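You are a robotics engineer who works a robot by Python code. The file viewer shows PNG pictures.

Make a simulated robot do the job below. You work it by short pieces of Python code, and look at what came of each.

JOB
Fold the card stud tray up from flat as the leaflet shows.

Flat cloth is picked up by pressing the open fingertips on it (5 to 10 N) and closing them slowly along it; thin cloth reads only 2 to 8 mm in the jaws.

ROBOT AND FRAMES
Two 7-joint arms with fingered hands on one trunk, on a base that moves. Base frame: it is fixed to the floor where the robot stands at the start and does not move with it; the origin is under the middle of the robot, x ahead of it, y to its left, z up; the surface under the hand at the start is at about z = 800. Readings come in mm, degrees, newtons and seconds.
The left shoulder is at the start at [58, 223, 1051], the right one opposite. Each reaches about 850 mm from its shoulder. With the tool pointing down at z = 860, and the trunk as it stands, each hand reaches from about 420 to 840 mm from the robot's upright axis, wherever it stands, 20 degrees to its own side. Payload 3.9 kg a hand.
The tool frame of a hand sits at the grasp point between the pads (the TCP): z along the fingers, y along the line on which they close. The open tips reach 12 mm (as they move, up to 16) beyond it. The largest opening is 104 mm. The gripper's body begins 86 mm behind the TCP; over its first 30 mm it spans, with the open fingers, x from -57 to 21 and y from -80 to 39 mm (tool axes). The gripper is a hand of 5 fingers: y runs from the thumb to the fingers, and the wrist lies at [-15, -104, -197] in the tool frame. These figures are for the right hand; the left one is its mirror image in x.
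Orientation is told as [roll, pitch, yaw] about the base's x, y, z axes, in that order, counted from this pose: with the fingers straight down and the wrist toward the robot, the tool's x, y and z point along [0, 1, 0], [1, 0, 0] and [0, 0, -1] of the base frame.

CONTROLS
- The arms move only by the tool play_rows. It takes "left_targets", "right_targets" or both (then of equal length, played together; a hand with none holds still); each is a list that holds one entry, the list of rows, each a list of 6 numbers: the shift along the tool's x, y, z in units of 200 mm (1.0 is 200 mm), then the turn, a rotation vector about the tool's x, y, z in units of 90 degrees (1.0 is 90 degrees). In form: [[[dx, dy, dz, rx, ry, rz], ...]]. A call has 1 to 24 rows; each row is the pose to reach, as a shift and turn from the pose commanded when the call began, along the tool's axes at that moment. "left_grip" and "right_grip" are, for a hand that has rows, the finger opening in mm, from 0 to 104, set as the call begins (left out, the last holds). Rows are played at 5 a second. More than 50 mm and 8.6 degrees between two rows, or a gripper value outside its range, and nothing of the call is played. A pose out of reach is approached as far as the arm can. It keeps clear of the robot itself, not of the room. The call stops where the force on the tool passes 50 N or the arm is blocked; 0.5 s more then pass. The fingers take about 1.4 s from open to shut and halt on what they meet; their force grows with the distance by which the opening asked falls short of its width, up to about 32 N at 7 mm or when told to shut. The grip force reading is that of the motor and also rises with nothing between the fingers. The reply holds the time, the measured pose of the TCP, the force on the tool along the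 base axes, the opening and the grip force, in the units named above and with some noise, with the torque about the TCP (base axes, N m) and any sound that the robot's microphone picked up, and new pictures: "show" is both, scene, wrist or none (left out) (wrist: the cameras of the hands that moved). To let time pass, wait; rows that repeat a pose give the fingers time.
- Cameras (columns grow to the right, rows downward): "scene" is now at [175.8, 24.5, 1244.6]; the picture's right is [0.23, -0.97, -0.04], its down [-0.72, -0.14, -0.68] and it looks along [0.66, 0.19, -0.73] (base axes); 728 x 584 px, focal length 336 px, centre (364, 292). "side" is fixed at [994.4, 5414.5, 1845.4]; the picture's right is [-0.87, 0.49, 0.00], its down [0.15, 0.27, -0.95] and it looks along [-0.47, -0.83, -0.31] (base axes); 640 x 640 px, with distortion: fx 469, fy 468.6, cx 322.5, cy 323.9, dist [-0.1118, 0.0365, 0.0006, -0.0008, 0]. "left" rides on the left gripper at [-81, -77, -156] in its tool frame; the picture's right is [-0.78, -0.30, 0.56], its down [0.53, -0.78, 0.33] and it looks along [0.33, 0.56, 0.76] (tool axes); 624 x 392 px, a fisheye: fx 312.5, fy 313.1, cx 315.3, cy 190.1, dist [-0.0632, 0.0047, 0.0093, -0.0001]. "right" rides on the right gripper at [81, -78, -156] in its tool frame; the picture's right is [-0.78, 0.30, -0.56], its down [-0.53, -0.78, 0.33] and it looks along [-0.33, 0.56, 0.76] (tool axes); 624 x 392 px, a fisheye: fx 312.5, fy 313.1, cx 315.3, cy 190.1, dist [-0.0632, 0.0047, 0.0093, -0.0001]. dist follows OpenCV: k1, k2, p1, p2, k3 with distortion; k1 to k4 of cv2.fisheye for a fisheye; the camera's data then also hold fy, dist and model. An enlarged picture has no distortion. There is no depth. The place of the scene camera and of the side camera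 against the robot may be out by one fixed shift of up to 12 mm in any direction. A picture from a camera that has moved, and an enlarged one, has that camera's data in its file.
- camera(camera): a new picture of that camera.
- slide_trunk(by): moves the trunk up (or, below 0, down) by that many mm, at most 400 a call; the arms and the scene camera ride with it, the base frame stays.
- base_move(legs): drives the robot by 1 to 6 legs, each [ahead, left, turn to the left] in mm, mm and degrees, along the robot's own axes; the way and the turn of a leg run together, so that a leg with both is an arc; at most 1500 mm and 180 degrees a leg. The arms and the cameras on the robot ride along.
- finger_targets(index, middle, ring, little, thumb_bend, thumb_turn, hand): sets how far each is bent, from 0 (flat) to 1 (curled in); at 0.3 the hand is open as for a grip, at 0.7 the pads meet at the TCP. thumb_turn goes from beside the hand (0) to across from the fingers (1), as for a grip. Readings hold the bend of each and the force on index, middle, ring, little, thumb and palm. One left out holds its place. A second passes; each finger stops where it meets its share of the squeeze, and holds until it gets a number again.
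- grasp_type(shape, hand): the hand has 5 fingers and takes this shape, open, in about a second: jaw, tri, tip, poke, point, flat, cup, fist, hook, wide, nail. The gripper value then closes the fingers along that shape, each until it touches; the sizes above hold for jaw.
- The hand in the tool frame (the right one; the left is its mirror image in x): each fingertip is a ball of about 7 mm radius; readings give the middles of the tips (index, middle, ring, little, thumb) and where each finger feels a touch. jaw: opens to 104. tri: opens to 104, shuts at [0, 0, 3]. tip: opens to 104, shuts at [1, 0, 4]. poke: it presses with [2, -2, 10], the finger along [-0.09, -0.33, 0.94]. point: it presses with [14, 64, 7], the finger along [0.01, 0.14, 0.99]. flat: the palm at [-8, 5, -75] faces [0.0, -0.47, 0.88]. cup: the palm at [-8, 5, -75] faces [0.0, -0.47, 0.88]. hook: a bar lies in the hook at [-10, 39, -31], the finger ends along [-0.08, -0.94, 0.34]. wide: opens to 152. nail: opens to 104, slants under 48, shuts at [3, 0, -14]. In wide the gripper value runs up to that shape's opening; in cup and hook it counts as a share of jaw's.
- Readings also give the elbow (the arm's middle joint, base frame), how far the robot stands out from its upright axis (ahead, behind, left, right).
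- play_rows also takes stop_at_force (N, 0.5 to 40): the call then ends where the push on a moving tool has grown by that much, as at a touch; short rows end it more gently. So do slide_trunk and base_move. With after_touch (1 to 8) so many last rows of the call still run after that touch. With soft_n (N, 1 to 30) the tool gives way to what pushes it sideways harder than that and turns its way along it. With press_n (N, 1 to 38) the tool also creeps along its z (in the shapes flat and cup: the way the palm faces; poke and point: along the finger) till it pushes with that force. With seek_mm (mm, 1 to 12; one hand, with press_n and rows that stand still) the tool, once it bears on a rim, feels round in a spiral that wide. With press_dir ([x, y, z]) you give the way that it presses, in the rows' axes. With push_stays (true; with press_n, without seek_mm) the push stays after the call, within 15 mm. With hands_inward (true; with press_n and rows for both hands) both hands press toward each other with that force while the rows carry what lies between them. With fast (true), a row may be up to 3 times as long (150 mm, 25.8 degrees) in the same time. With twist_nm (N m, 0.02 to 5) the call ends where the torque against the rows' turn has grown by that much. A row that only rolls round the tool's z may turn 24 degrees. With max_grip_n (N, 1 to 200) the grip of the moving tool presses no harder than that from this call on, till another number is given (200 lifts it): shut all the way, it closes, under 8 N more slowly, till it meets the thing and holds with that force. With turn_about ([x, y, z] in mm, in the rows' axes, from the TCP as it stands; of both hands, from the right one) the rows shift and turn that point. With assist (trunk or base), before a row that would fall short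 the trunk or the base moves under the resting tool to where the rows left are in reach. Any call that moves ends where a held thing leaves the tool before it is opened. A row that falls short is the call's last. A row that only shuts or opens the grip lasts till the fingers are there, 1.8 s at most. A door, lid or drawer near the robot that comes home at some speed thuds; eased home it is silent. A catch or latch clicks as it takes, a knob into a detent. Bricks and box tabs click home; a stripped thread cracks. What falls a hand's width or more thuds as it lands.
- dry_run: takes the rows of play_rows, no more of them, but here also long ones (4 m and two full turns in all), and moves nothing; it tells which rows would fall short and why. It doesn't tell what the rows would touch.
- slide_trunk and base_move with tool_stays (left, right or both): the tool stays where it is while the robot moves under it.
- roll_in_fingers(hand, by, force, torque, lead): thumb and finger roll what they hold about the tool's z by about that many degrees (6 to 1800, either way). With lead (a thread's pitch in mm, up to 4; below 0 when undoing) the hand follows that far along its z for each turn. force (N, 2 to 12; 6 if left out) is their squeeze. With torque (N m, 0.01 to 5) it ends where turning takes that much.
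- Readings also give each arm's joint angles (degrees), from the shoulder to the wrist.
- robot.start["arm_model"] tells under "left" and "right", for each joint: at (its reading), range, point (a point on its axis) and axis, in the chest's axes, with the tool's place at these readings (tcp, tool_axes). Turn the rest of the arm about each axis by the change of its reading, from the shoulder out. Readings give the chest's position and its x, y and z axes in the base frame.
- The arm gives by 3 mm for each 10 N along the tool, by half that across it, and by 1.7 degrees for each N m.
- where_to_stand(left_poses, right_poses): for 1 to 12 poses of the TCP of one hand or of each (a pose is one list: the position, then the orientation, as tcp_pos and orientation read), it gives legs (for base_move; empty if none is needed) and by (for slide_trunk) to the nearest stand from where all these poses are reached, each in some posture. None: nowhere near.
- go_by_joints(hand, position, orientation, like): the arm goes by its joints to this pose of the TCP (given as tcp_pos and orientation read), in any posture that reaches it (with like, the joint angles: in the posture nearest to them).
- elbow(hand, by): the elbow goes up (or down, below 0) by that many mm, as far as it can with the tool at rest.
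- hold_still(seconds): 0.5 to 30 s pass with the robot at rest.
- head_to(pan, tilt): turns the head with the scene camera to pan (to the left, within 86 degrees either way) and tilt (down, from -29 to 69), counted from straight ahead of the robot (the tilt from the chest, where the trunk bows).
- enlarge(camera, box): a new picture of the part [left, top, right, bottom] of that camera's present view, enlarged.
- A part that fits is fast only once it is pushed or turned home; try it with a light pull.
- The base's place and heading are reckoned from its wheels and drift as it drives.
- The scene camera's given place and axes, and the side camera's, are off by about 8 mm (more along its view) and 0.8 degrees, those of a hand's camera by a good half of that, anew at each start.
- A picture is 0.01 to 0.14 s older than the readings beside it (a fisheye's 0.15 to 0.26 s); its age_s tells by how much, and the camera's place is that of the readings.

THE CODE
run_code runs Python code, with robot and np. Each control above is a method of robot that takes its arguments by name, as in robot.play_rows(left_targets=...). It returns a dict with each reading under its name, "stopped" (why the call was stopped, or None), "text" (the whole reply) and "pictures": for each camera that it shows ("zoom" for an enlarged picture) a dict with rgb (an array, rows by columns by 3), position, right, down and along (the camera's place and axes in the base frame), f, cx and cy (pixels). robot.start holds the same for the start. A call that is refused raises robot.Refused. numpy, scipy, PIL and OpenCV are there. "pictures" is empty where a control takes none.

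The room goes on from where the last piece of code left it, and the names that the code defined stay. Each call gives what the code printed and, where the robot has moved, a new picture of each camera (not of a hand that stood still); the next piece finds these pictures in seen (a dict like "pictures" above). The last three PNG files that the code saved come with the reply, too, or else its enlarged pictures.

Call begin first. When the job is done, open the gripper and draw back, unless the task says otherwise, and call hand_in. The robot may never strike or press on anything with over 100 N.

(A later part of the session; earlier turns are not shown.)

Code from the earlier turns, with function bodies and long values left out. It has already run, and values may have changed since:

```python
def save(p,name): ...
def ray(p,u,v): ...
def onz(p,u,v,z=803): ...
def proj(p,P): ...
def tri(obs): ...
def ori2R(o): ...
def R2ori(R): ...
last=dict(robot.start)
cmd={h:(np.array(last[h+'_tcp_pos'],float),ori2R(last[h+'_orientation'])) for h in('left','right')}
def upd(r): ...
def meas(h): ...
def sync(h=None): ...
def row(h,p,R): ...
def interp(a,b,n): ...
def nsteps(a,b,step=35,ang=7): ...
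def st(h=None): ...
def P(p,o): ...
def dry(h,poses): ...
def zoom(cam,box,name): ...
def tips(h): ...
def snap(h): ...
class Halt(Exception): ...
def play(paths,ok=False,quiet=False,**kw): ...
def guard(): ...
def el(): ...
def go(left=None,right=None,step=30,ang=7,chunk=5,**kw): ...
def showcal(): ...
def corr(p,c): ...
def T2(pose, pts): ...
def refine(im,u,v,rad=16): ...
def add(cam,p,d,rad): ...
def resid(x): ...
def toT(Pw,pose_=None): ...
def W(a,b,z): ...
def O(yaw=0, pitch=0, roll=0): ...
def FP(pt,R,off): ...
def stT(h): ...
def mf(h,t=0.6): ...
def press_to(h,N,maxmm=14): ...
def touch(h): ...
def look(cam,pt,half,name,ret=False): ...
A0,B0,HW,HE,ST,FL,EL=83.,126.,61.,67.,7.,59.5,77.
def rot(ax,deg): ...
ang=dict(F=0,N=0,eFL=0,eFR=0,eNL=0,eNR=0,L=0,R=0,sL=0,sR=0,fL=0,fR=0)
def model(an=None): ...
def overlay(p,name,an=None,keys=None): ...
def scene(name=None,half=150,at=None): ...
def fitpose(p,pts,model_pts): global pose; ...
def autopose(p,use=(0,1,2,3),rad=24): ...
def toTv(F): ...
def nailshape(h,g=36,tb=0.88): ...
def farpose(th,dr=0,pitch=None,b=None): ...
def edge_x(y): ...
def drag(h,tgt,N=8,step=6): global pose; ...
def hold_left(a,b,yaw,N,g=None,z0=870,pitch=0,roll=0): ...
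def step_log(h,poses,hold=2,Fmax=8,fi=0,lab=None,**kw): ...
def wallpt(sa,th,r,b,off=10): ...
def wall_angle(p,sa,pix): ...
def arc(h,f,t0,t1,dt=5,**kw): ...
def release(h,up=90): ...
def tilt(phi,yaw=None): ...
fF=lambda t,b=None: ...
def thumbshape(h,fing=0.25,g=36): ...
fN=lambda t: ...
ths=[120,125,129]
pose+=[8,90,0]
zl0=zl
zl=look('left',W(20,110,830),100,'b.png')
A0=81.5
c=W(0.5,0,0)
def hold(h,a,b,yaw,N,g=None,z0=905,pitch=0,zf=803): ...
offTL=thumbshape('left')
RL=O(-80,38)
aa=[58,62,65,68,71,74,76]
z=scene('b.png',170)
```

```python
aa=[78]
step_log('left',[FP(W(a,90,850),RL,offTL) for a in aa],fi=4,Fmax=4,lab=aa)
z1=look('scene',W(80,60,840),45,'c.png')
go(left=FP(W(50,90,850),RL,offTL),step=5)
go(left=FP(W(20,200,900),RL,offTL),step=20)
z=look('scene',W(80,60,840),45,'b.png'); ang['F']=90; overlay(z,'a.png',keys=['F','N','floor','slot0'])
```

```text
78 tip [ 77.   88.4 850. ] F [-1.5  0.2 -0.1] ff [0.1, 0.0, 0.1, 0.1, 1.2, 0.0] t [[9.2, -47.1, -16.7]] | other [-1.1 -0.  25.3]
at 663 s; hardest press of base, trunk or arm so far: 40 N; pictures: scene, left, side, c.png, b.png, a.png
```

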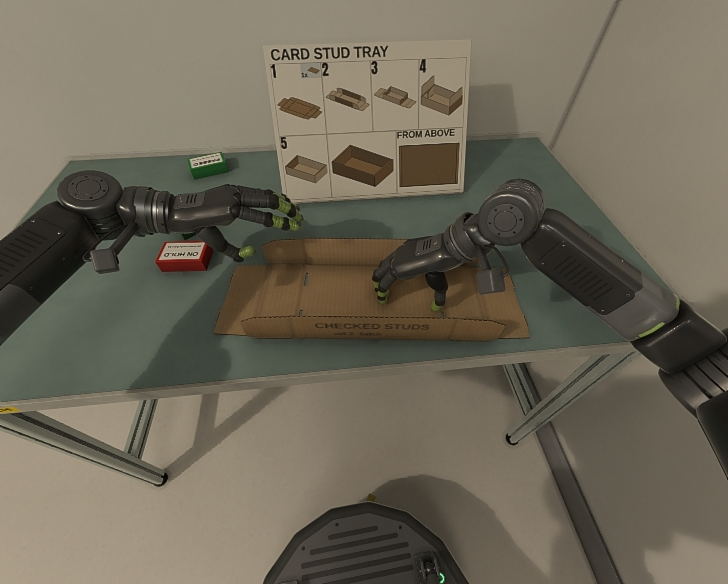

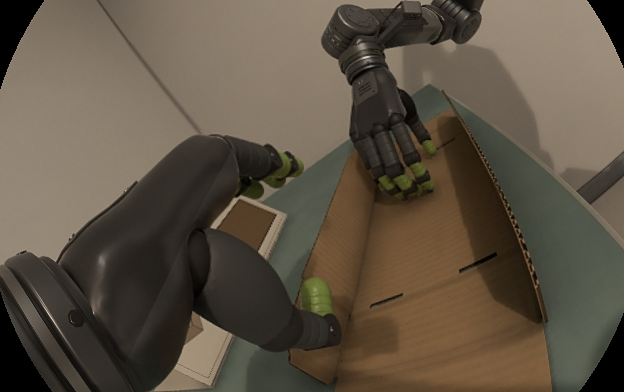

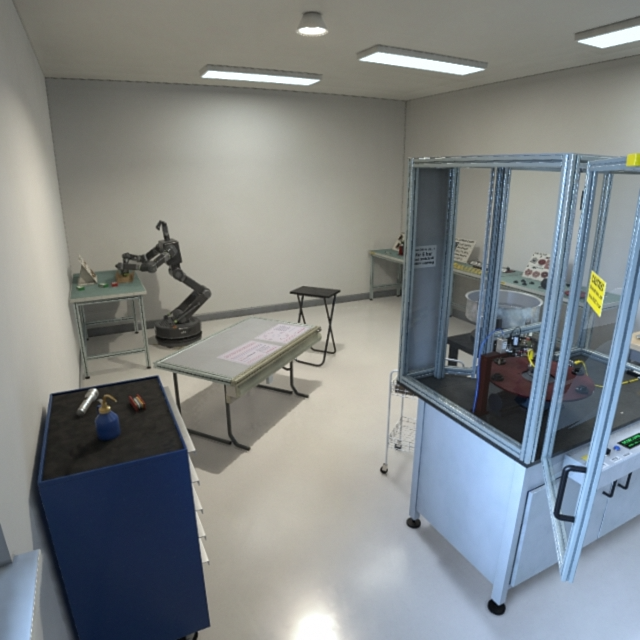

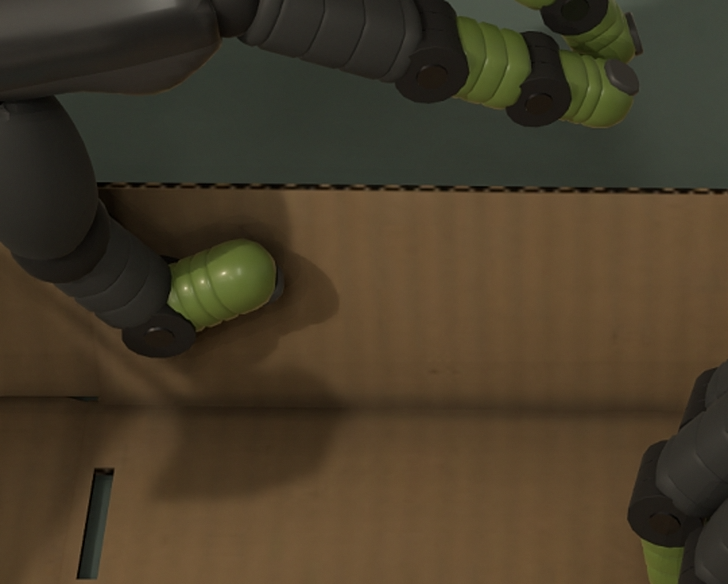

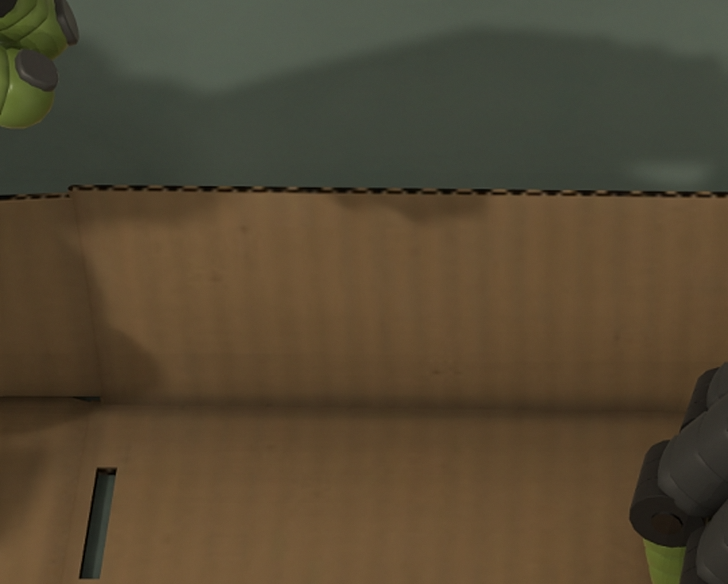

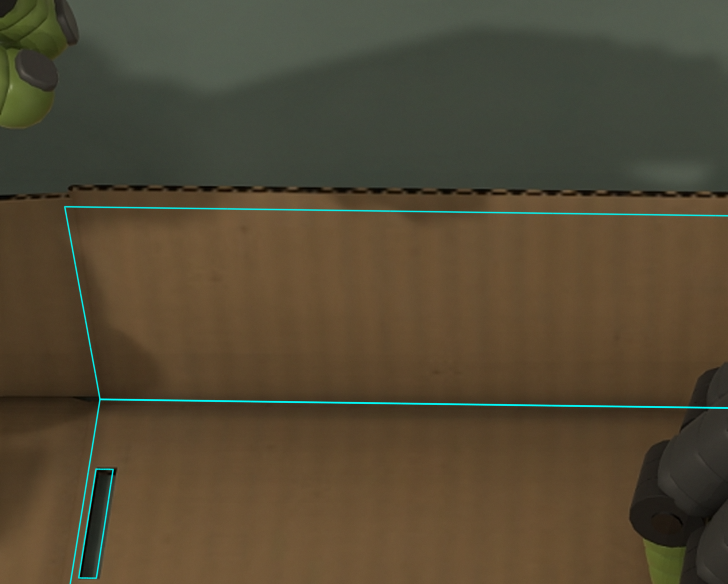

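```python
print(wall_angle(z,1,[(300,193),(600,197)]))
RL2=O(-75,38)
go(left=FP(W(112,95,905),RL2,offTL),chunk=3); el()
go(left=FP(W(112,95,850),RL2,offTL),step=10,stop_at_force=2.5)
for a in [104,101,98,95,93]:
    step_log('left',[FP(W(a,95,850),RL2,offTL)],fi=4,Fmax=4,lab=[a])
z1=look('scene',W(80,60,840),45,'c.png')
go(left=FP(W(110,95,850),RL2,offTL),step=5)
z=look('scene',W(80,60,840),45,'b.png'); overlay(z,'a.png',keys=['F','N','floor','slot0'])
```

```text
[84.9, 84.8]
elbows [285.4, 490.0, 993.0] [162.4, -240.0, 928.1] rightmost -327 chest [-57.7, 199.0, 1099.0]
104 tip [104.4  93.1 847.1] F [0.3 0.  0. ] ff [0.1, 0.0, 0.0, 0.0, 0.6, 0.0] t [[-11.1, -47.3, -49.9]] | other [-1.6 -0.4 25. ]
101 tip [101.9  92.9 849.8] F [ 0.2 -0.1  0.5] ff [0.1, 0.1, 0.1, 0.0, 0.3, 0.0] t [] | other [-1.   0.2 25.5]
98 tip [ 98.9  92.  848.5] F [0.4 0.1 0.2] ff [0.1, 0.0, 0.1, 0.1, 0.7, 0.1] t [[-10.8, -48.8, -48.7]] | other [-1.2 -0.1 25.9]
95 tip [ 97.1  92.9 848.8] F [ 0.3  0.3 -0.1] ff [0.0, 0.0, 0.1, 0.0, 0.8, 0.1] t [[-10.9, -47.9, -49.2]] | other [-1.8  0.6 25.6]
93 tip [ 94.9  93.6 849.1] F [ 0.9 -0.4  0.1] ff [0.1, 0.0, 0.0, 0.0, 0.9, 0.0] t [[-9.3, -48.6, -50.2]] | other [-0.9  0.1 25.7]
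at 673 s; hardest press of base, trunk or arm so far: 40 N; pictures: scene, left, side, c.png, b.png, a.png
```

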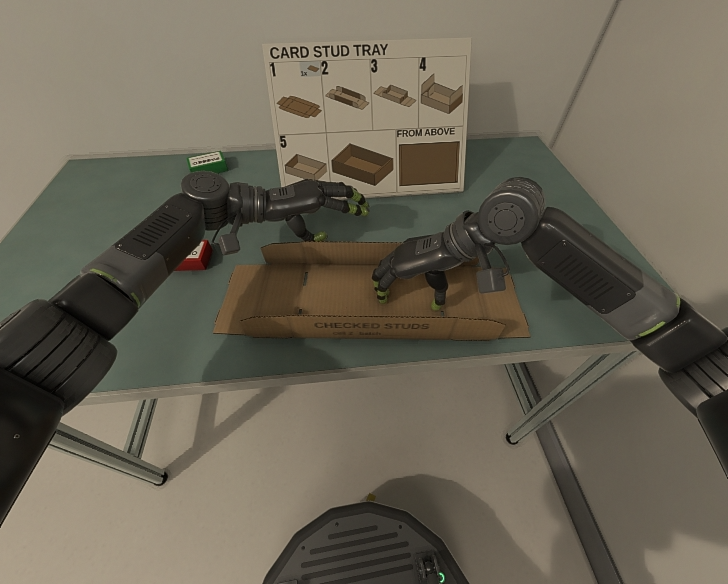

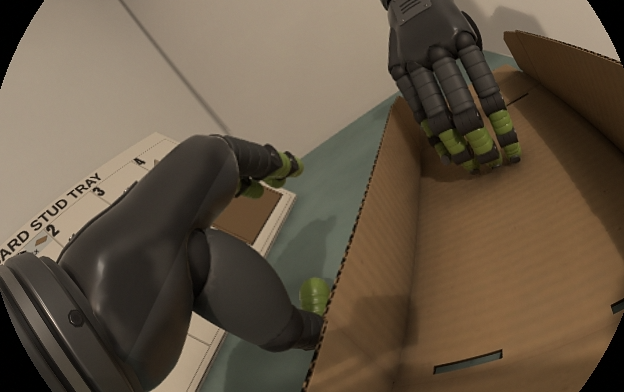

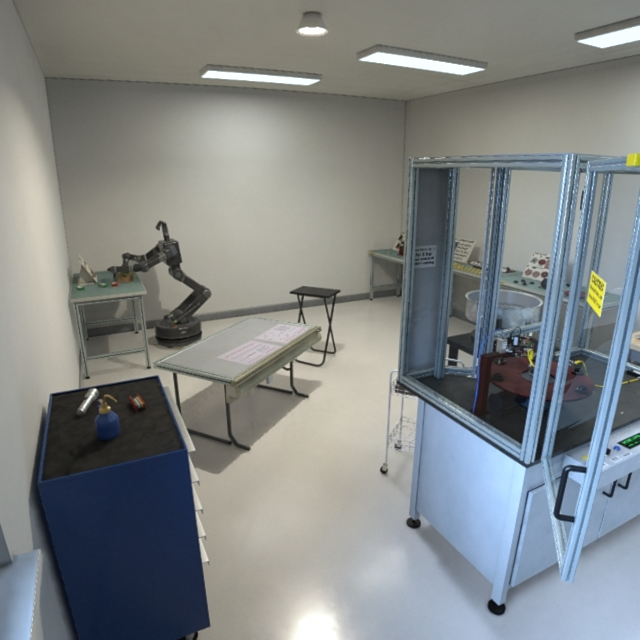

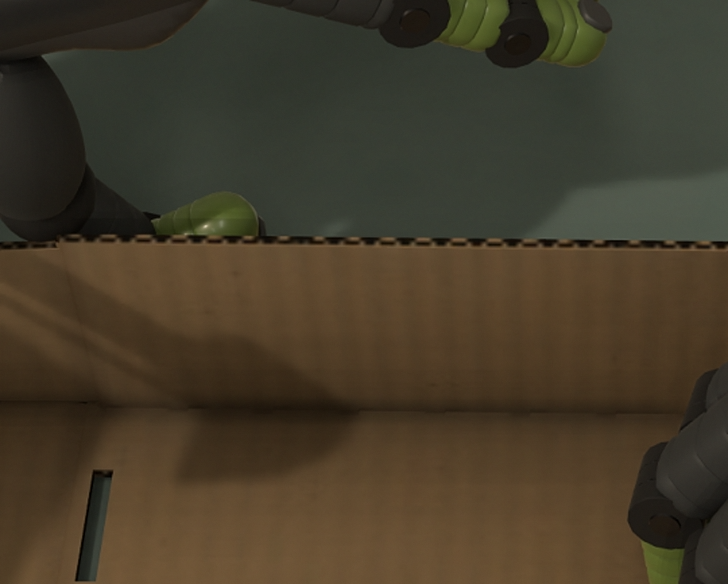

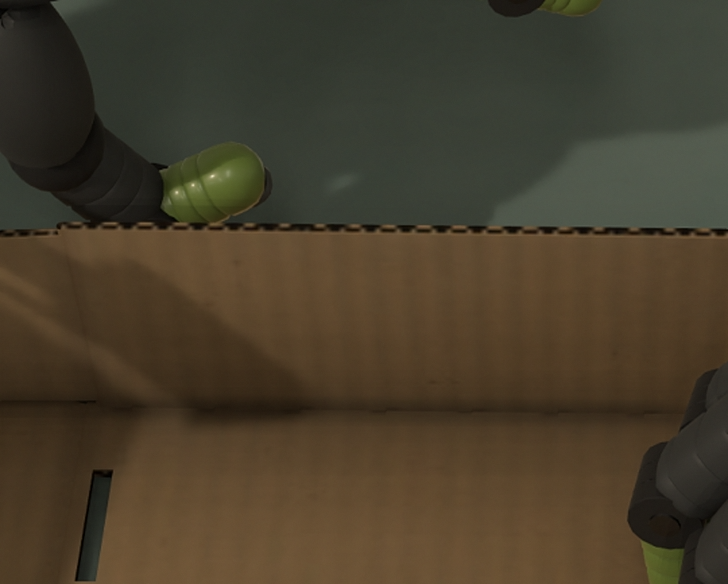

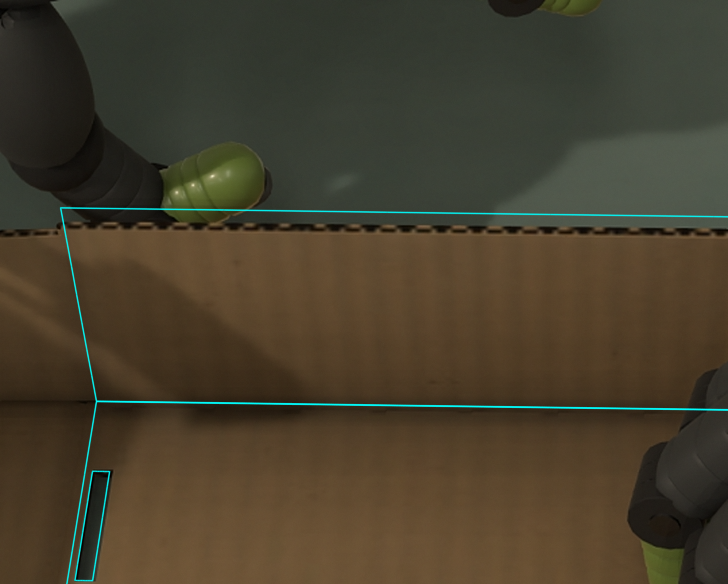

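```python
def earpt(sa,sb,phi,l=54,z=838,off=13):
    t=np.radians(phi); u=np.array([-sa*np.sin(t),sb*np.cos(t)]); n=np.array([sa*np.cos(t),sb*np.sin(t)])
    q=np.array([sa*A0,sb*B0])+l*u+off*n
    return W(q[0],q[1],z)
RL=O(-85,38)
fE=lambda t:FP(earpt(1,1,t),RL,offTL)
go(left=FP(W(112,180,860),RL,offTL),step=15,stop_at_force=3)
go(left=fE(-12),step=8,stop_at_force=3); el()
ths=[0,10,20,30,42,54,66,78,90,100,110,120]
step_log('left',[fE(t) for t in ths],fi=4,Fmax=6,lab=ths,hold=1)
z1=scene('c.png',170)
arc('left',fE,120,66,6)
z=scene('b.png',170); ang['eFL']=88; ang['F']=93; overlay(z,'a.png')
```

```text
['left hand out of reach, approached as far as the arm can: row 1 (row 1: joint 4 at its end (1 is at the shoulder); short by 14.0 mm and 2.0 degrees)']
Traceback (most recent call last):
  File "code72", line 8, in <module>
    go(left=FP(W(112,180,860),RL,offTL),step=15,stop_at_force=3)
    ~~^^^^^^^^^^^^^^^^^^^^^^^^^^^^^^^^^^^^^^^^^^^^^^^^^^^^^^^^^^
  File "code11", line 15, in go
    r=play({h:Pp[i:i+chunk] for h,Pp in paths.items()},**kw)
  File "code10", line 20, in play
    if any('leant' in l or 'short' in l for l in extra) and not ok: raise Halt(str(extra))
                                                                    ^^^^^^^^^^^^^^^^^^^^^^
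Halt: ['left hand out of reach, approached as far as the arm can: row 1 (row 1: joint 4 at its end (1 is at the shoulder); short by 14.0 mm and 2.0 degrees)']
at 677 s; hardest press of base, trunk or arm so far: 40 N; pictures: scene, left, side
```

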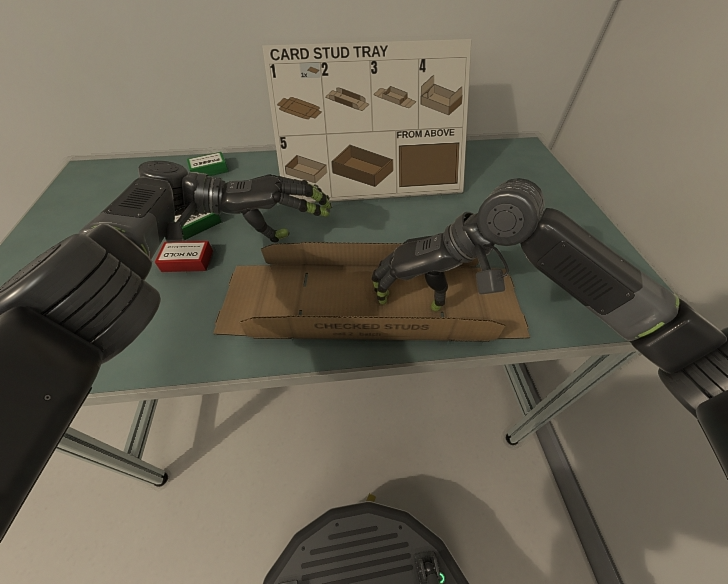

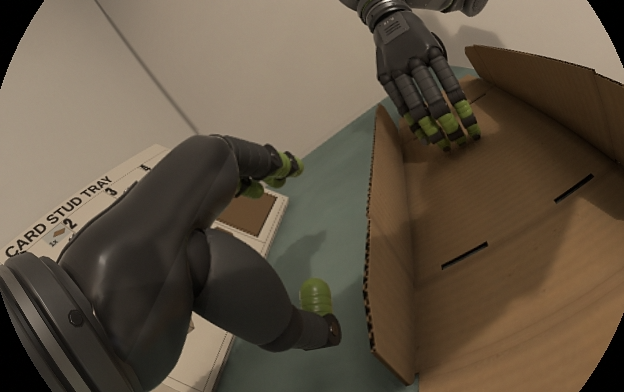

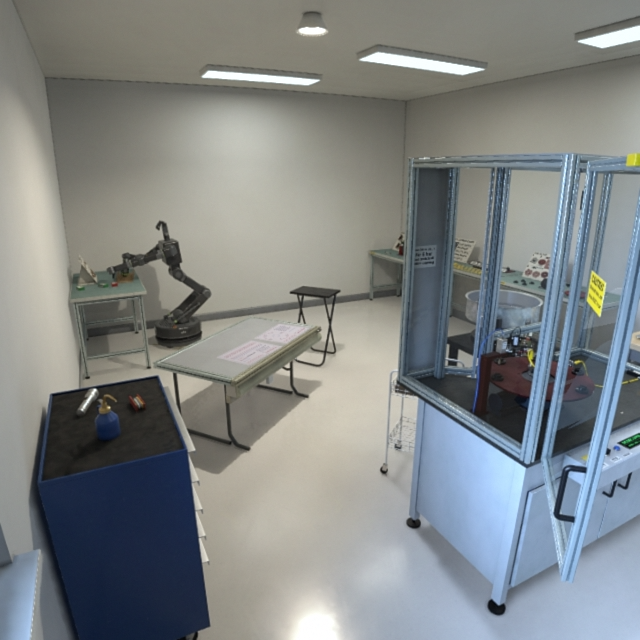

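```python
sync('left'); p,R=cmd['left']
go(left=(p+[-10,0,60],O(-75,38)),ok=True); sync('left')
go(left=FP(W(0,230,930),O(-75,38),offTL),chunk=2,ok=True); sync('left')
release('right',100)
go(right=(W(-50,-180,930),O(70)),chunk=3)
r=upd(robot.base_move(legs=[[50,0,0]])); sync(); print(last['robot x, y, heading']); el()
upd(robot.head_to(pan=-9,tilt=50))
z=scene('b.png',180); autopose(z,use=(0,2),rad=22); ang['eFL']=0; overlay(z,'a.png')
RL=O(-78,38)
dry('left',[FP(W(108,180,900),RL,offTL),fE(-12),fE(30),fE(120)])
```

```text
[-8.5, 201.7, 0.2]
elbows [250.0, 641.4, 982.9] [141.5, -319.9, 997.7] rightmost -396 chest [-5.0, 199.0, 1099.2]
pose [434.8 112.6  -9.6] res [ 0.1  0.4 -0.1 -0.4]
pose [434.8 112.6  -9.6] res [ 0.1  0.4 -0.1 -0.4]
every row is in reach
left fingertips at the last pose, as now bent (base frame): [[479.0, 138.0, 880.0], [496.0, 134.0, 879.0], [513.0, 138.0, 883.0], [528.0, 156.0, 895.0], [481.0, 218.0, 836.0]]
at 688 s; hardest press of base, trunk or arm so far: 40 N; pictures: scene, right, left, side, b.png, a.png
```

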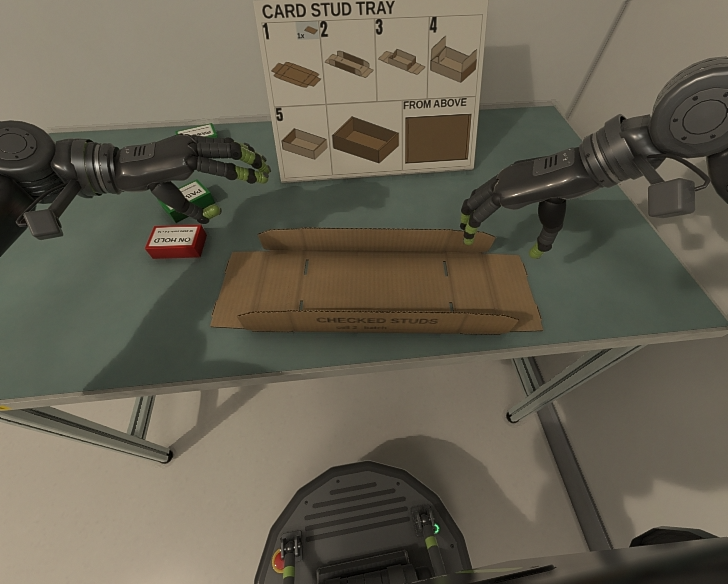

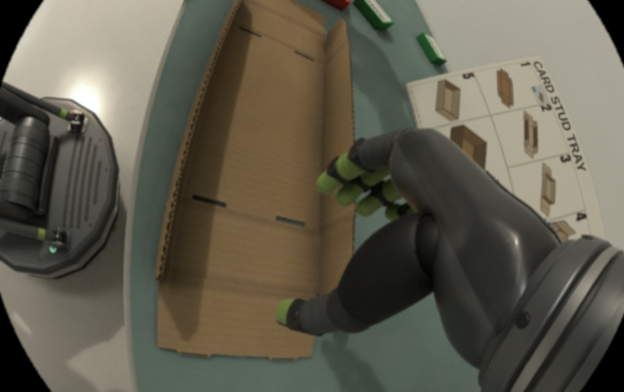

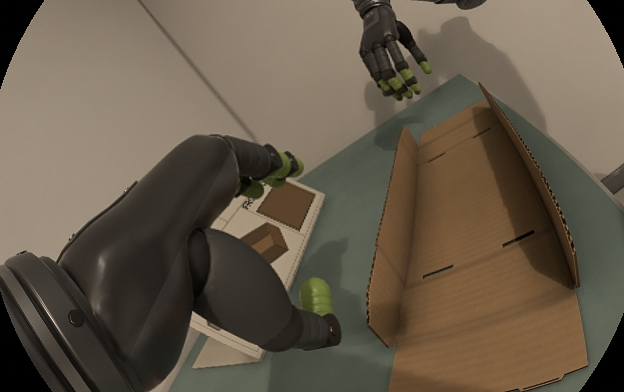

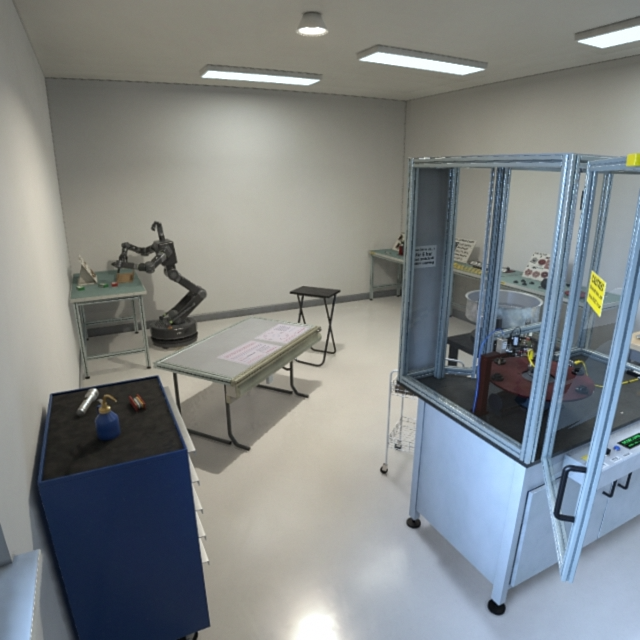

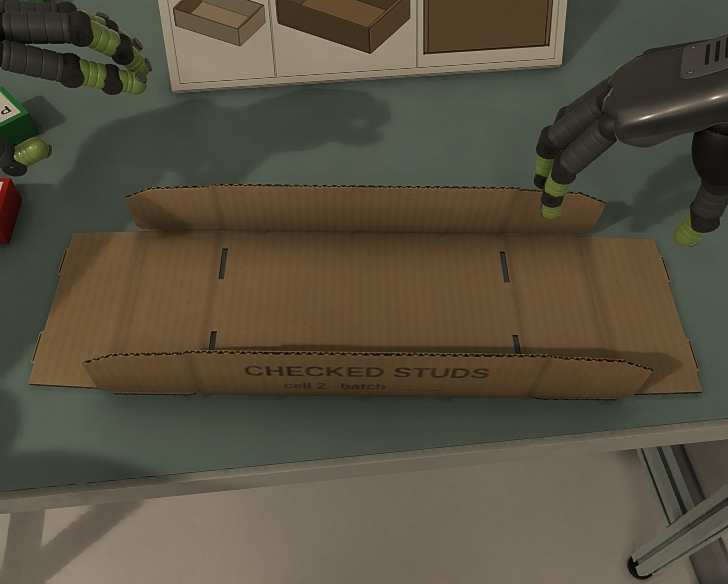

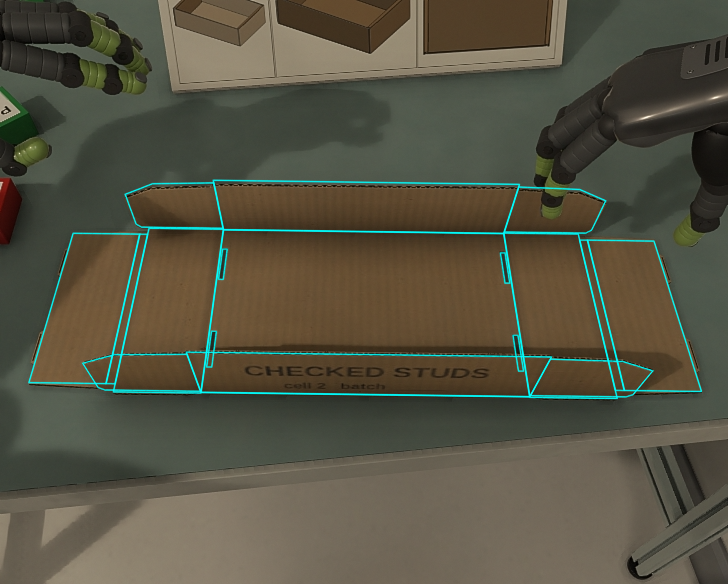

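```python
hold('right',-15,-68,78,28,g=72)
fE=lambda t:FP(earpt(1,1,t,z=836),RL,offTL)
go(left=FP(W(108,178,900),RL,offTL),chunk=3); el()
go(left=fE(-12),step=8,stop_at_force=3); el()
ths=[0,10,20,30,42,54,66,78,90,100,110,120]
def fine(f,ths,h='left',dmax=6,**kw):
    t0=ths[0]
    for t in ths:
        if abs(t-t0)>dmax: arc(h,f,t0,t,dmax)
        if not step_log(h,[f(t)],lab=[t],hold=1,**kw): return False
        t0=t
    return True
fine(fE,ths,fi=4,Fmax=6)
z1=scene('c.png',180)
arc('left',fE,120,66,6)
z=scene('b.png',180); ang['eFL']=88; ang['F']=93; overlay(z,'a.png')
```

```text
hold [-14.5 -67.8 814.3] [-2.0, -0.7, 27.2] [5.8, 7.9, 0.1, 0.1, 13.4, 0.0]
elbows [249.9, 641.9, 983.8] [180.8, -263.7, 926.2] rightmost -341 chest [-7.2, 199.9, 1099.1]
elbows [302.4, 564.0, 974.3] [180.8, -263.7, 926.2] rightmost -341 chest [-7.1, 199.7, 1099.2]
elbows [291.9, 550.2, 945.7] [180.8, -263.7, 926.2] rightmost -341 chest [-7.0, 199.6, 1099.1]
0 tip [ 95.3 182.  833.3] F [ 0.1 -0.5 -0.8] ff [0.0, 0.0, 0.0, 0.0, 0.1, 0.0] t [] | other [-2.3  0.7 28. ]
10 tip [ 85.1 185.3 832.5] F [ 0.4  0.5 -0.2] ff [0.0, 0.0, 0.0, 0.0, 0.3, 0.0] t [] | other [-1.6  0.4 27.6]
20 tip [ 76.1 183.7 833.7] F [0.4 0.8 0.2] ff [0.0, 0.0, 0.1, 0.0, 0.7, 0.1] t [[-7.8, -26.0, -14.1]] | other [-1.7  0.2 27.9]
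30 tip [ 67.8 181.5 834.8] F [3.6 0.7 0.7] ff [0.0, 0.0, 0.0, 0.0, 3.8, 0.0] t [[-4.0, -25.3, -12.9]] | other [-2.2  0.1 27.4]
42 tip [ 57.3 177.4 833.7] F [ 2.7  0.6 -0.2] ff [0.1, 0.0, 0.0, 0.0, 2.6, 0.1] t [[-4.4, -22.0, -6.8]] | other [-2.   0.2 27.8]
54 tip [ 45.9 171.  836.5] F [1.6 0.9 0.5] ff [0.0, 0.0, 0.1, 0.0, 1.8, 0.0] t [[-4.0, -21.0, -7.5]] | other [-1.5  0.4 27.3]
66 tip [ 35.5 164.2 833.7] F [0.1 1.1 0.3] ff [0.0, 0.0, 0.1, 0.1, 1.1, 0.1] t [[-5.6, -22.2, -7.0]] | other [-1.2  0.1 27.1]
78 tip [ 29.6 152.6 835.3] F [0.3 1.  0.2] ff [0.0, 0.1, 0.0, 0.0, 0.7, 0.0] t [[-5.7, -20.3, -7.3]] | other [-1.4  0.  27. ]
90 tip [ 26.4 142.4 834.7] F [0.2 0.9 0.1] ff [0.0, 0.0, 0.1, 0.0, 0.7, 0.1] t [[-5.7, -21.5, -6.5]] | other [-1.4  0.1 27. ]
100 tip [ 25.4 132.  832.9] F [-0.1  0.8  0.5] ff [0.0, 0.0, 0.0, 0.0, 0.5, 0.0] t [[-5.8, -20.5, -7.2]] | other [-1.1  0.5 27.1]
110 tip [ 25.3 122.8 832.7] F [ 0.1  0.5 -0.1] ff [0.0, 0.0, 0.0, 0.0, 0.6, 0.1] t [[3.0, -19.5, -8.3]] | other [-1.2  0.2 27.3]
120 tip [ 27.  112.9 834. ] F [0.4 0.5 0. ] ff [0.0, 0.0, 0.0, 0.0, 0.7, 0.1] t [[3.5, -20.7, -7.9]] | other [-1.6  1.  27.2]
at 721 s; hardest press of base, trunk or arm so far: 40 N; pictures: scene, right, left, side, c.png, b.png, a.png
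```

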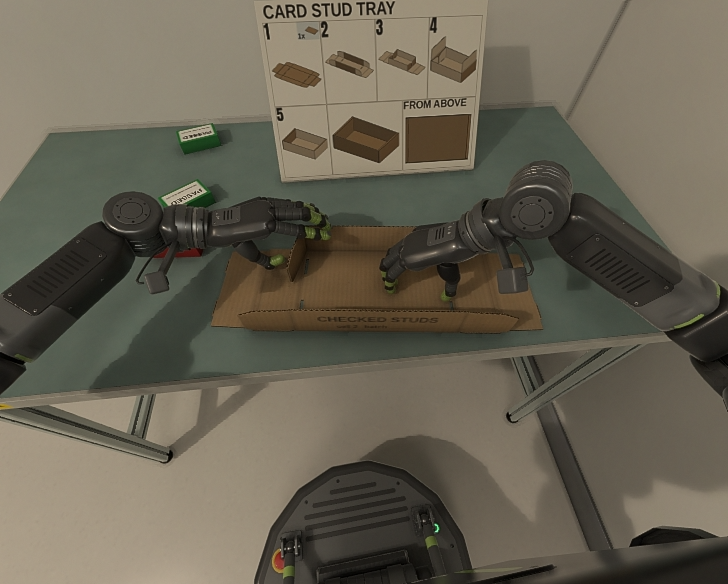

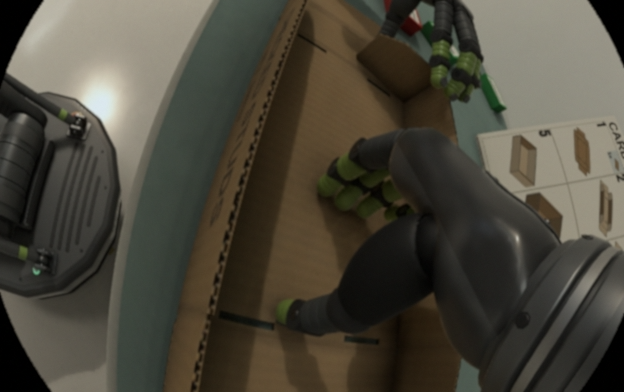

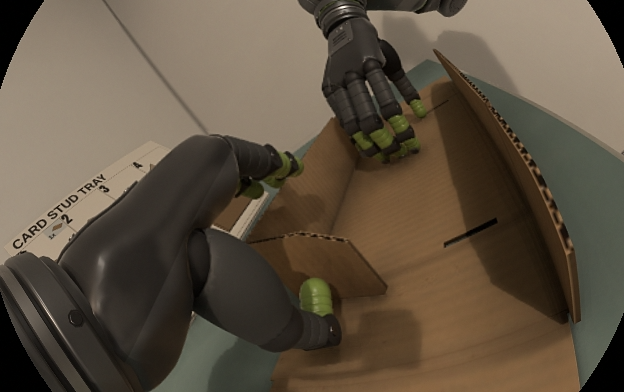

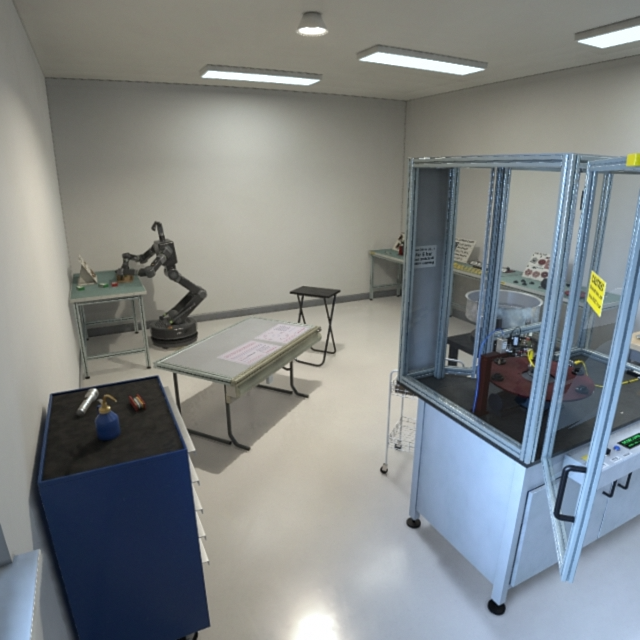

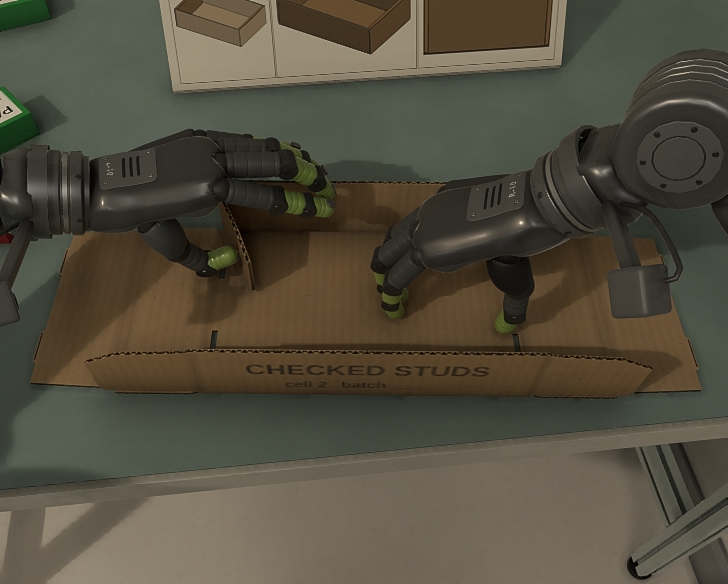

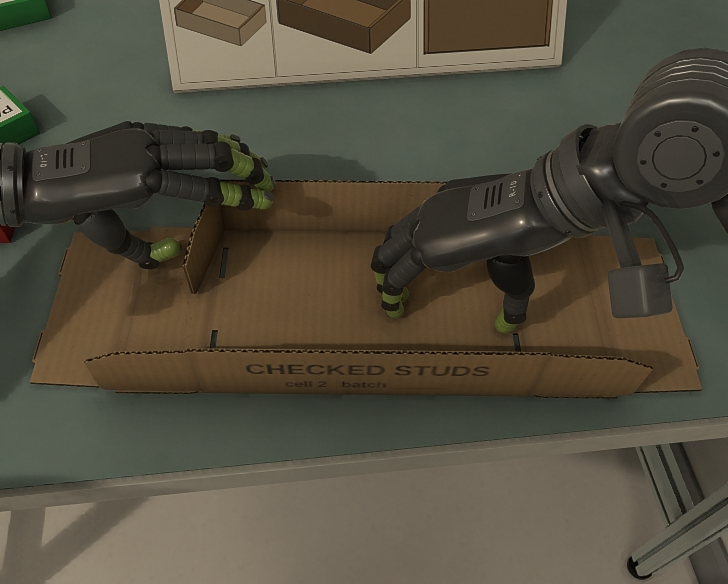

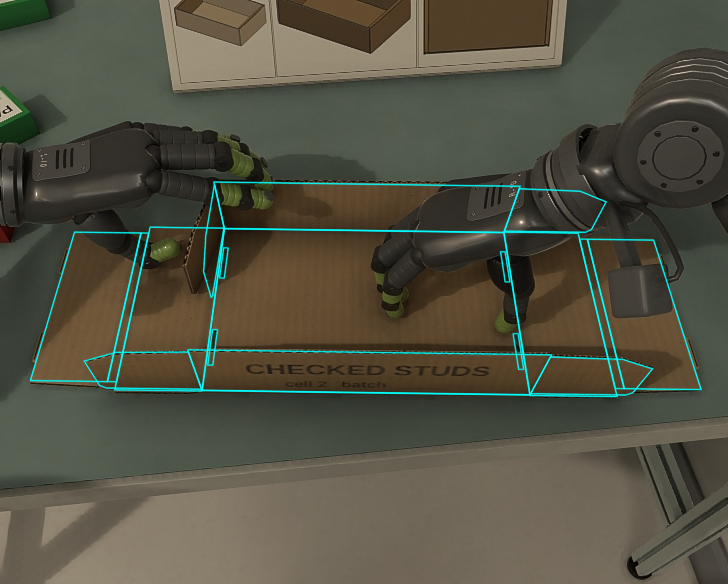

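```python
arc('left',fE,66,110,6)
fine(fE,[116,122,127,131],fi=4,Fmax=6)
arc('left',fE,131,66,6)
go(left=FP(W(20,200,838),RL,offTL),step=10)
go(left=FP(W(0,205,905),RL,offTL),step=20)
RL3=O(-70,38)
fE2=lambda t:FP(earpt(-1,1,t,z=836),RL3,offTL)
go(left=FP(W(-108,178,905),RL3,offTL),chunk=3); el()
go(left=fE2(-12),step=8,stop_at_force=3); el()
fine(fE2,[-6,0,10,20,30,42,54,66,78,90,100,110,120,126,131],fi=4,Fmax=6)
z1=scene('c.png',180)
arc('left',fE2,131,66,6)
go(left=FP(W(-20,215,840),RL3,offTL),step=10)
go(left=FP(W(0,250,910),RL3,offTL),step=20)
z=scene('b.png',180); ang['eFL']=88; ang['eNL']=88; overlay(z,'a.png')
```

```text
116 tip [ 27.1 113.7 833.3] F [0.2 1.  0.7] ff [0.1, 0.0, 0.1, 0.0, 0.7, 0.1] t [[3.0, -20.2, -8.0]] | other [-1.7 -0.3 27.6]
122 tip [ 27.8 109.7 832.3] F [-0.1 -0.  -0.2] ff [0.1, 0.0, 0.0, 0.0, 0.7, 0.0] t [[2.9, -19.6, -7.8]] | other [-1.9  0.5 27.3]
127 tip [ 28.6 106.  833.6] F [-1.   1.  -0.3] ff [0.0, 0.0, 0.0, 0.1, 0.8, 0.0] t [[2.7, -19.5, -8.7]] | other [-1.3  1.6 26.4]
131 tip [ 31.3 101.2 833.5] F [-0.3 -0.5 -0.5] ff [0.0, 0.1, 0.1, 0.0, 0.8, 0.1] t [[2.5, -20.2, -7.8]] | other [-1.6 -0.3 28.4]
elbows [145.8, 713.5, 994.1] [178.9, -263.0, 927.9] rightmost -340 chest [-7.0, 200.3, 1099.9]
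elbows [145.0, 702.4, 961.1] [179.2, -264.2, 926.6] rightmost -340 chest [-6.8, 200.2, 1099.6]
-6 tip [-100.1  180.1  834.7] F [-0.4  0.8 -0.3] ff [0.0, 0.1, 0.0, 0.1, 0.0, 0.1] t [] | other [-0.8  0.8 27.9]
0 tip [-95.5 180.  835.3] F [ 0.1  0.  -0.5] ff [0.0, 0.0, 0.0, 0.1, 0.0, 0.0] t [] | other [ 0.  -0.8 27.9]
10 tip [-86.8 181.7 835.5] F [-0.3 -0.2 -0. ] ff [0.0, 0.0, 0.0, 0.1, 0.1, 0.0] t [] | other [-0.6 -0.1 28.1]
20 tip [-76.9 181.9 833.4] F [-0.9  0.3 -0.1] ff [0.1, 0.1, 0.0, 0.0, 0.6, 0.1] t [[2.4, -20.1, -8.0]] | other [-0.6 -0.2 27.5]
30 tip [-69.  180.8 833.5] F [-0.9  0.2 -0.3] ff [0.0, 0.1, 0.0, 0.0, 1.0, 0.1] t [[3.5, -20.3, -8.1]] | other [-0.4 -0.4 28.1]
42 tip [-58. 176. 835.] F [-1.1  0.5 -0.2] ff [0.0, 0.0, 0.1, 0.1, 0.9, 0.0] t [[3.6, -19.8, -7.8]] | other [-0.3  0.  28.2]
54 tip [-48.7 171.5 834.5] F [-0.7  0.2 -0.3] ff [0.0, 0.0, 0.1, 0.1, 0.9, 0.0] t [[3.8, -20.3, -7.8]] | other [-0.9 -0.3 27.6]
66 tip [-40.4 160.9 834.1] F [-1.   0.7 -0.3] ff [0.0, 0.0, 0.0, 0.1, 1.0, 0.0] t [[2.7, -19.4, -8.1]] | other [-1.  -0.2 28.2]
78 tip [-31.9 151.3 834.2] F [-0.2  0.9  0.1] ff [0.0, 0.0, 0.1, 0.0, 0.7, 0.1] t [[3.2, -20.3, -7.4]] | other [-0.4 -0.  28. ]
90 tip [-28.1 141.2 833.3] F [-0.5  0.5  0.3] ff [0.1, 0.1, 0.1, 0.0, 0.7, 0.0] t [[-6.3, -22.3, -7.1]] | other [-1.4 -0.3 28.3]
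100 tip [-27.5 132.7 835.7] F [ 0.   0.7 -0.3] ff [0.1, 0.0, 0.0, 0.0, 0.6, 0.0] t [[-6.2, -21.8, -6.7]] | other [-1.   0.1 28.3]
110 tip [-28.2 123.2 835.6] F [-0.2  0.9 -0.1] ff [0.0, 0.2, 0.0, 0.0, 0.7, 0.0] t [[-6.3, -22.2, -7.6]] | other [-1.1 -0.  28.4]
120 tip [-29.1 112.1 834.6] F [-0.1  0.5 -0.2] ff [0.1, 0.1, 0.0, 0.0, 0.6, 0.1] t [[-6.4, -22.3, -7.5]] | other [-0.7 -0.3 28.3]
126 tip [-31.2 108.1 834.4] F [-0.3  1.2  0.4] ff [0.0, 0.0, 0.0, 0.0, 0.7, 0.0] t [[-6.0, -21.4, -7.0]] | other [-0.4 -0.5 28.4]
131 tip [-32.2 101.8 834.4] F [0.1 0.6 0.4] ff [0.0, 0.0, 0.0, 0.0, 0.8, 0.0] t [[-6.0, -22.4, -8.2]] | other [-1.2 -0.1 28.1]
at 759 s; hardest press of base, trunk or arm so far: 40 N; pictures: scene, left, side, c.png, b.png, a.png
```

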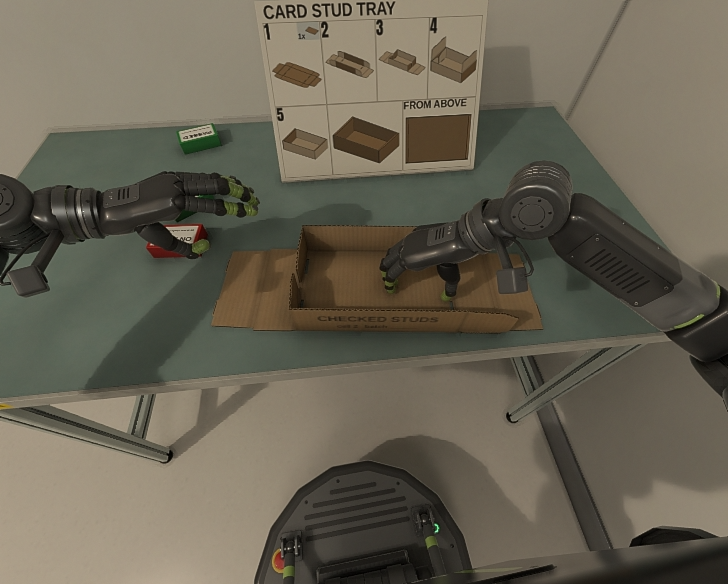

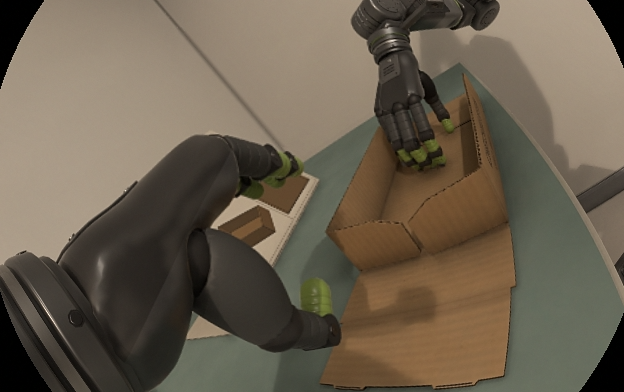

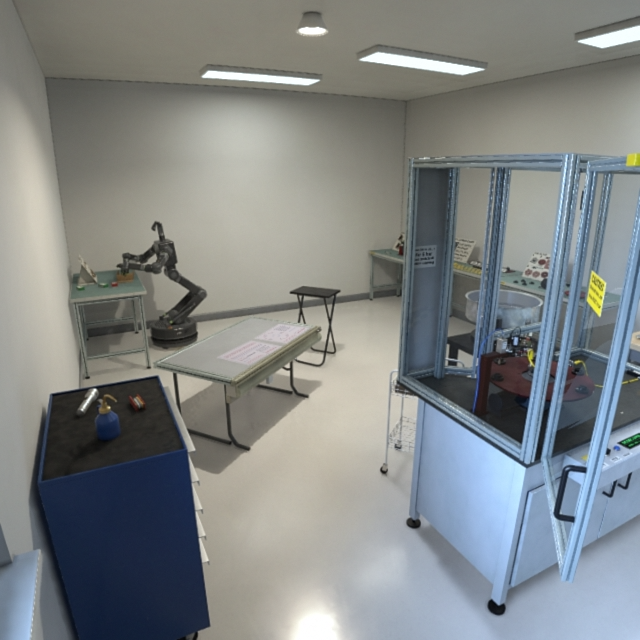

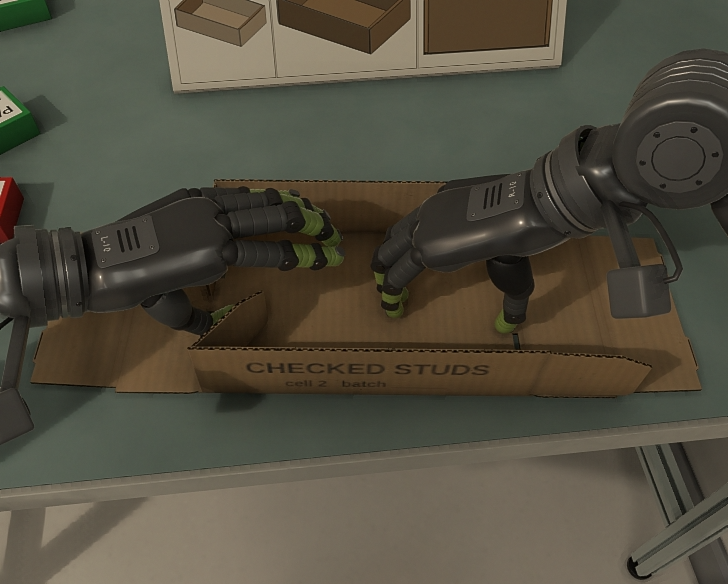

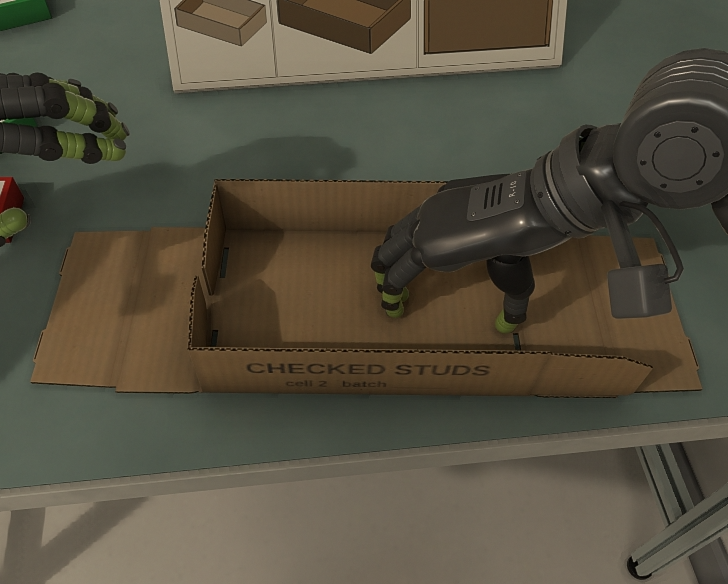

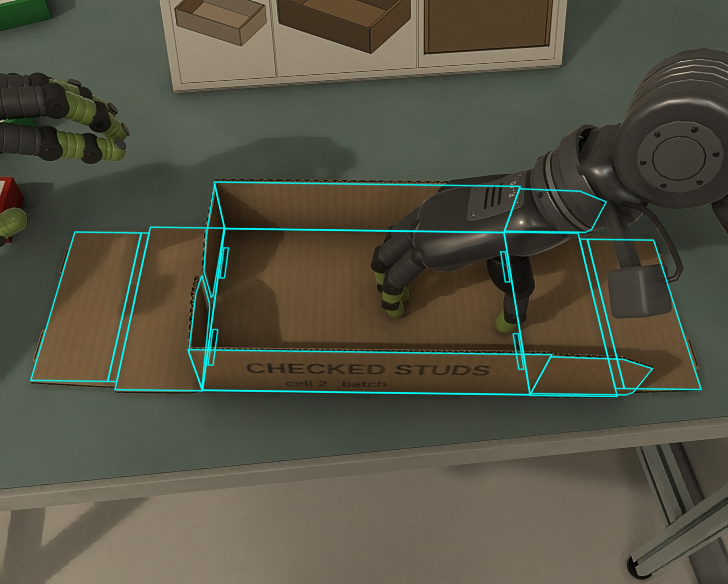

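```python
release('right',100)
go(right=(W(-20,-200,940),O(65,15)),chunk=2); el()
offTR=thumbshape('right')
upd(robot.grasp_type(shape='jaw',hand='left'))
go(left=(W(-15,200,940),O(-78,0)),chunk=3)
hold('left',-15,60,-78,28,g=72,z0=915)
RR=O(78,38)
fE3=lambda t:FP(earpt(1,-1,t,z=836),RR,offTR)
go(right=FP(W(108,-178,905),RR,offTR),chunk=2); el()
go(right=fE3(-12),step=8,stop_at_force=3); el()
fine(fE3,[-6,0,10,20,30,42,54,66,78,90,100,110,120,126,131],h='right',fi=4,Fmax=6)
z1=scene('c.png',180)
arc('right',fE3,131,66,6)
go(right=FP(W(20,-200,838),RR,offTR),step=10)
go(right=FP(W(0,-205,905),RR,offTR),step=20); el()
z=scene('b.png',180); ang['eFR']=88; overlay(z,'a.png')
```

```text
elbows [198.0, 680.4, 976.1] [42.1, -347.6, 1142.2] rightmost -417 chest [-5.6, 199.9, 1098.4]
[[5.9, 63.9, 0.2], [-10.5, 66.5, 2.4], [-28.1, 55.8, -0.6], [-41.7, 41.2, -15.6], [1.3, -25.9, -14.3]]
hold [-16.2  59.8 813.8] [-3.3, 3.7, 28.5] [0.1, 15.6, 0.0, 0.0, 13.6, 0.1]
elbows [318.1, 559.8, 1005.5] [42.5, -345.5, 1143.9] rightmost -417 chest [-8.8, 199.8, 1098.1]
elbows [316.4, 558.9, 1004.6] [169.9, -266.6, 925.0] rightmost -341 chest [-8.3, 200.1, 1098.3]
elbows [318.7, 557.0, 1003.0] [160.1, -255.8, 900.9] rightmost -330 chest [-7.9, 198.3, 1097.4]
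-6 tip [ 101.6 -179.6  817.6] F [0.  0.3 0.2] ff [0.1, 0.1, 0.0, 0.0, 0.4, 0.1] t [[-2.1, -52.7, -12.1]] | other [-1.5  0.8 27.1]
0 tip [  96.7 -180.3  819.8] F [-0.3  0.2  0.3] ff [0.1, 0.0, 0.0, 0.0, 0.0, 0.0] t [] | other [-0.9  0.3 25.5]
10 tip [  85.6 -182.6  819.3] F [ 0.4 -0.2  0.1] ff [0.0, 0.0, 0.0, 0.1, 0.2, 0.0] t [] | other [-1.9  0.7 26.4]
20 tip [  78.3 -183.8  822. ] F [2.  0.1 2.4] ff [0.0, 0.0, 0.0, 0.1, 3.5, 0.0] t [[-3.6, -52.2, -11.8]] | other [-1.9  0.5 26.5]
30 tip [  69.3 -182.3  821.4] F [ 6.4 -0.9  4.6] ff [0.6, 0.0, 0.1, 0.0, 3.6, 0.0] t [[7.6, 66.7, 1.8], [-3.0, -52.1, -12.1]] | other [-2.6  0.9 27. ]
Fmax
Traceback (most recent call last):
  File "code76", line 14, in <module>
    arc('right',fE3,131,66,6)
    ~~~^^^^^^^^^^^^^^^^^^^^^^
  File "code42", line 16, in arc
    n=max(1,int(np.ceil(abs(t1-t0)/dt))); return play({h:[f(t) for t in np.linspace(t0,t1,n+1)[1:]]},**kw)
                                                 ~~~~^^^^^^^^^^^^^^^^^^^^^^^^^^^^^^^^^^^^^^^^^^^^^^^^^^^^^
  File "code10", line 9, in play
    r=upd(robot.play_rows(**a,**kw))
          ~~~~~~~~~~~~~~~^^^^^^^^^^
Refused: row 1 steps farther than a row can; nothing moved
at 802 s; hardest press of base, trunk or arm so far: 40 N; pictures: scene, right, left, side, c.png
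```

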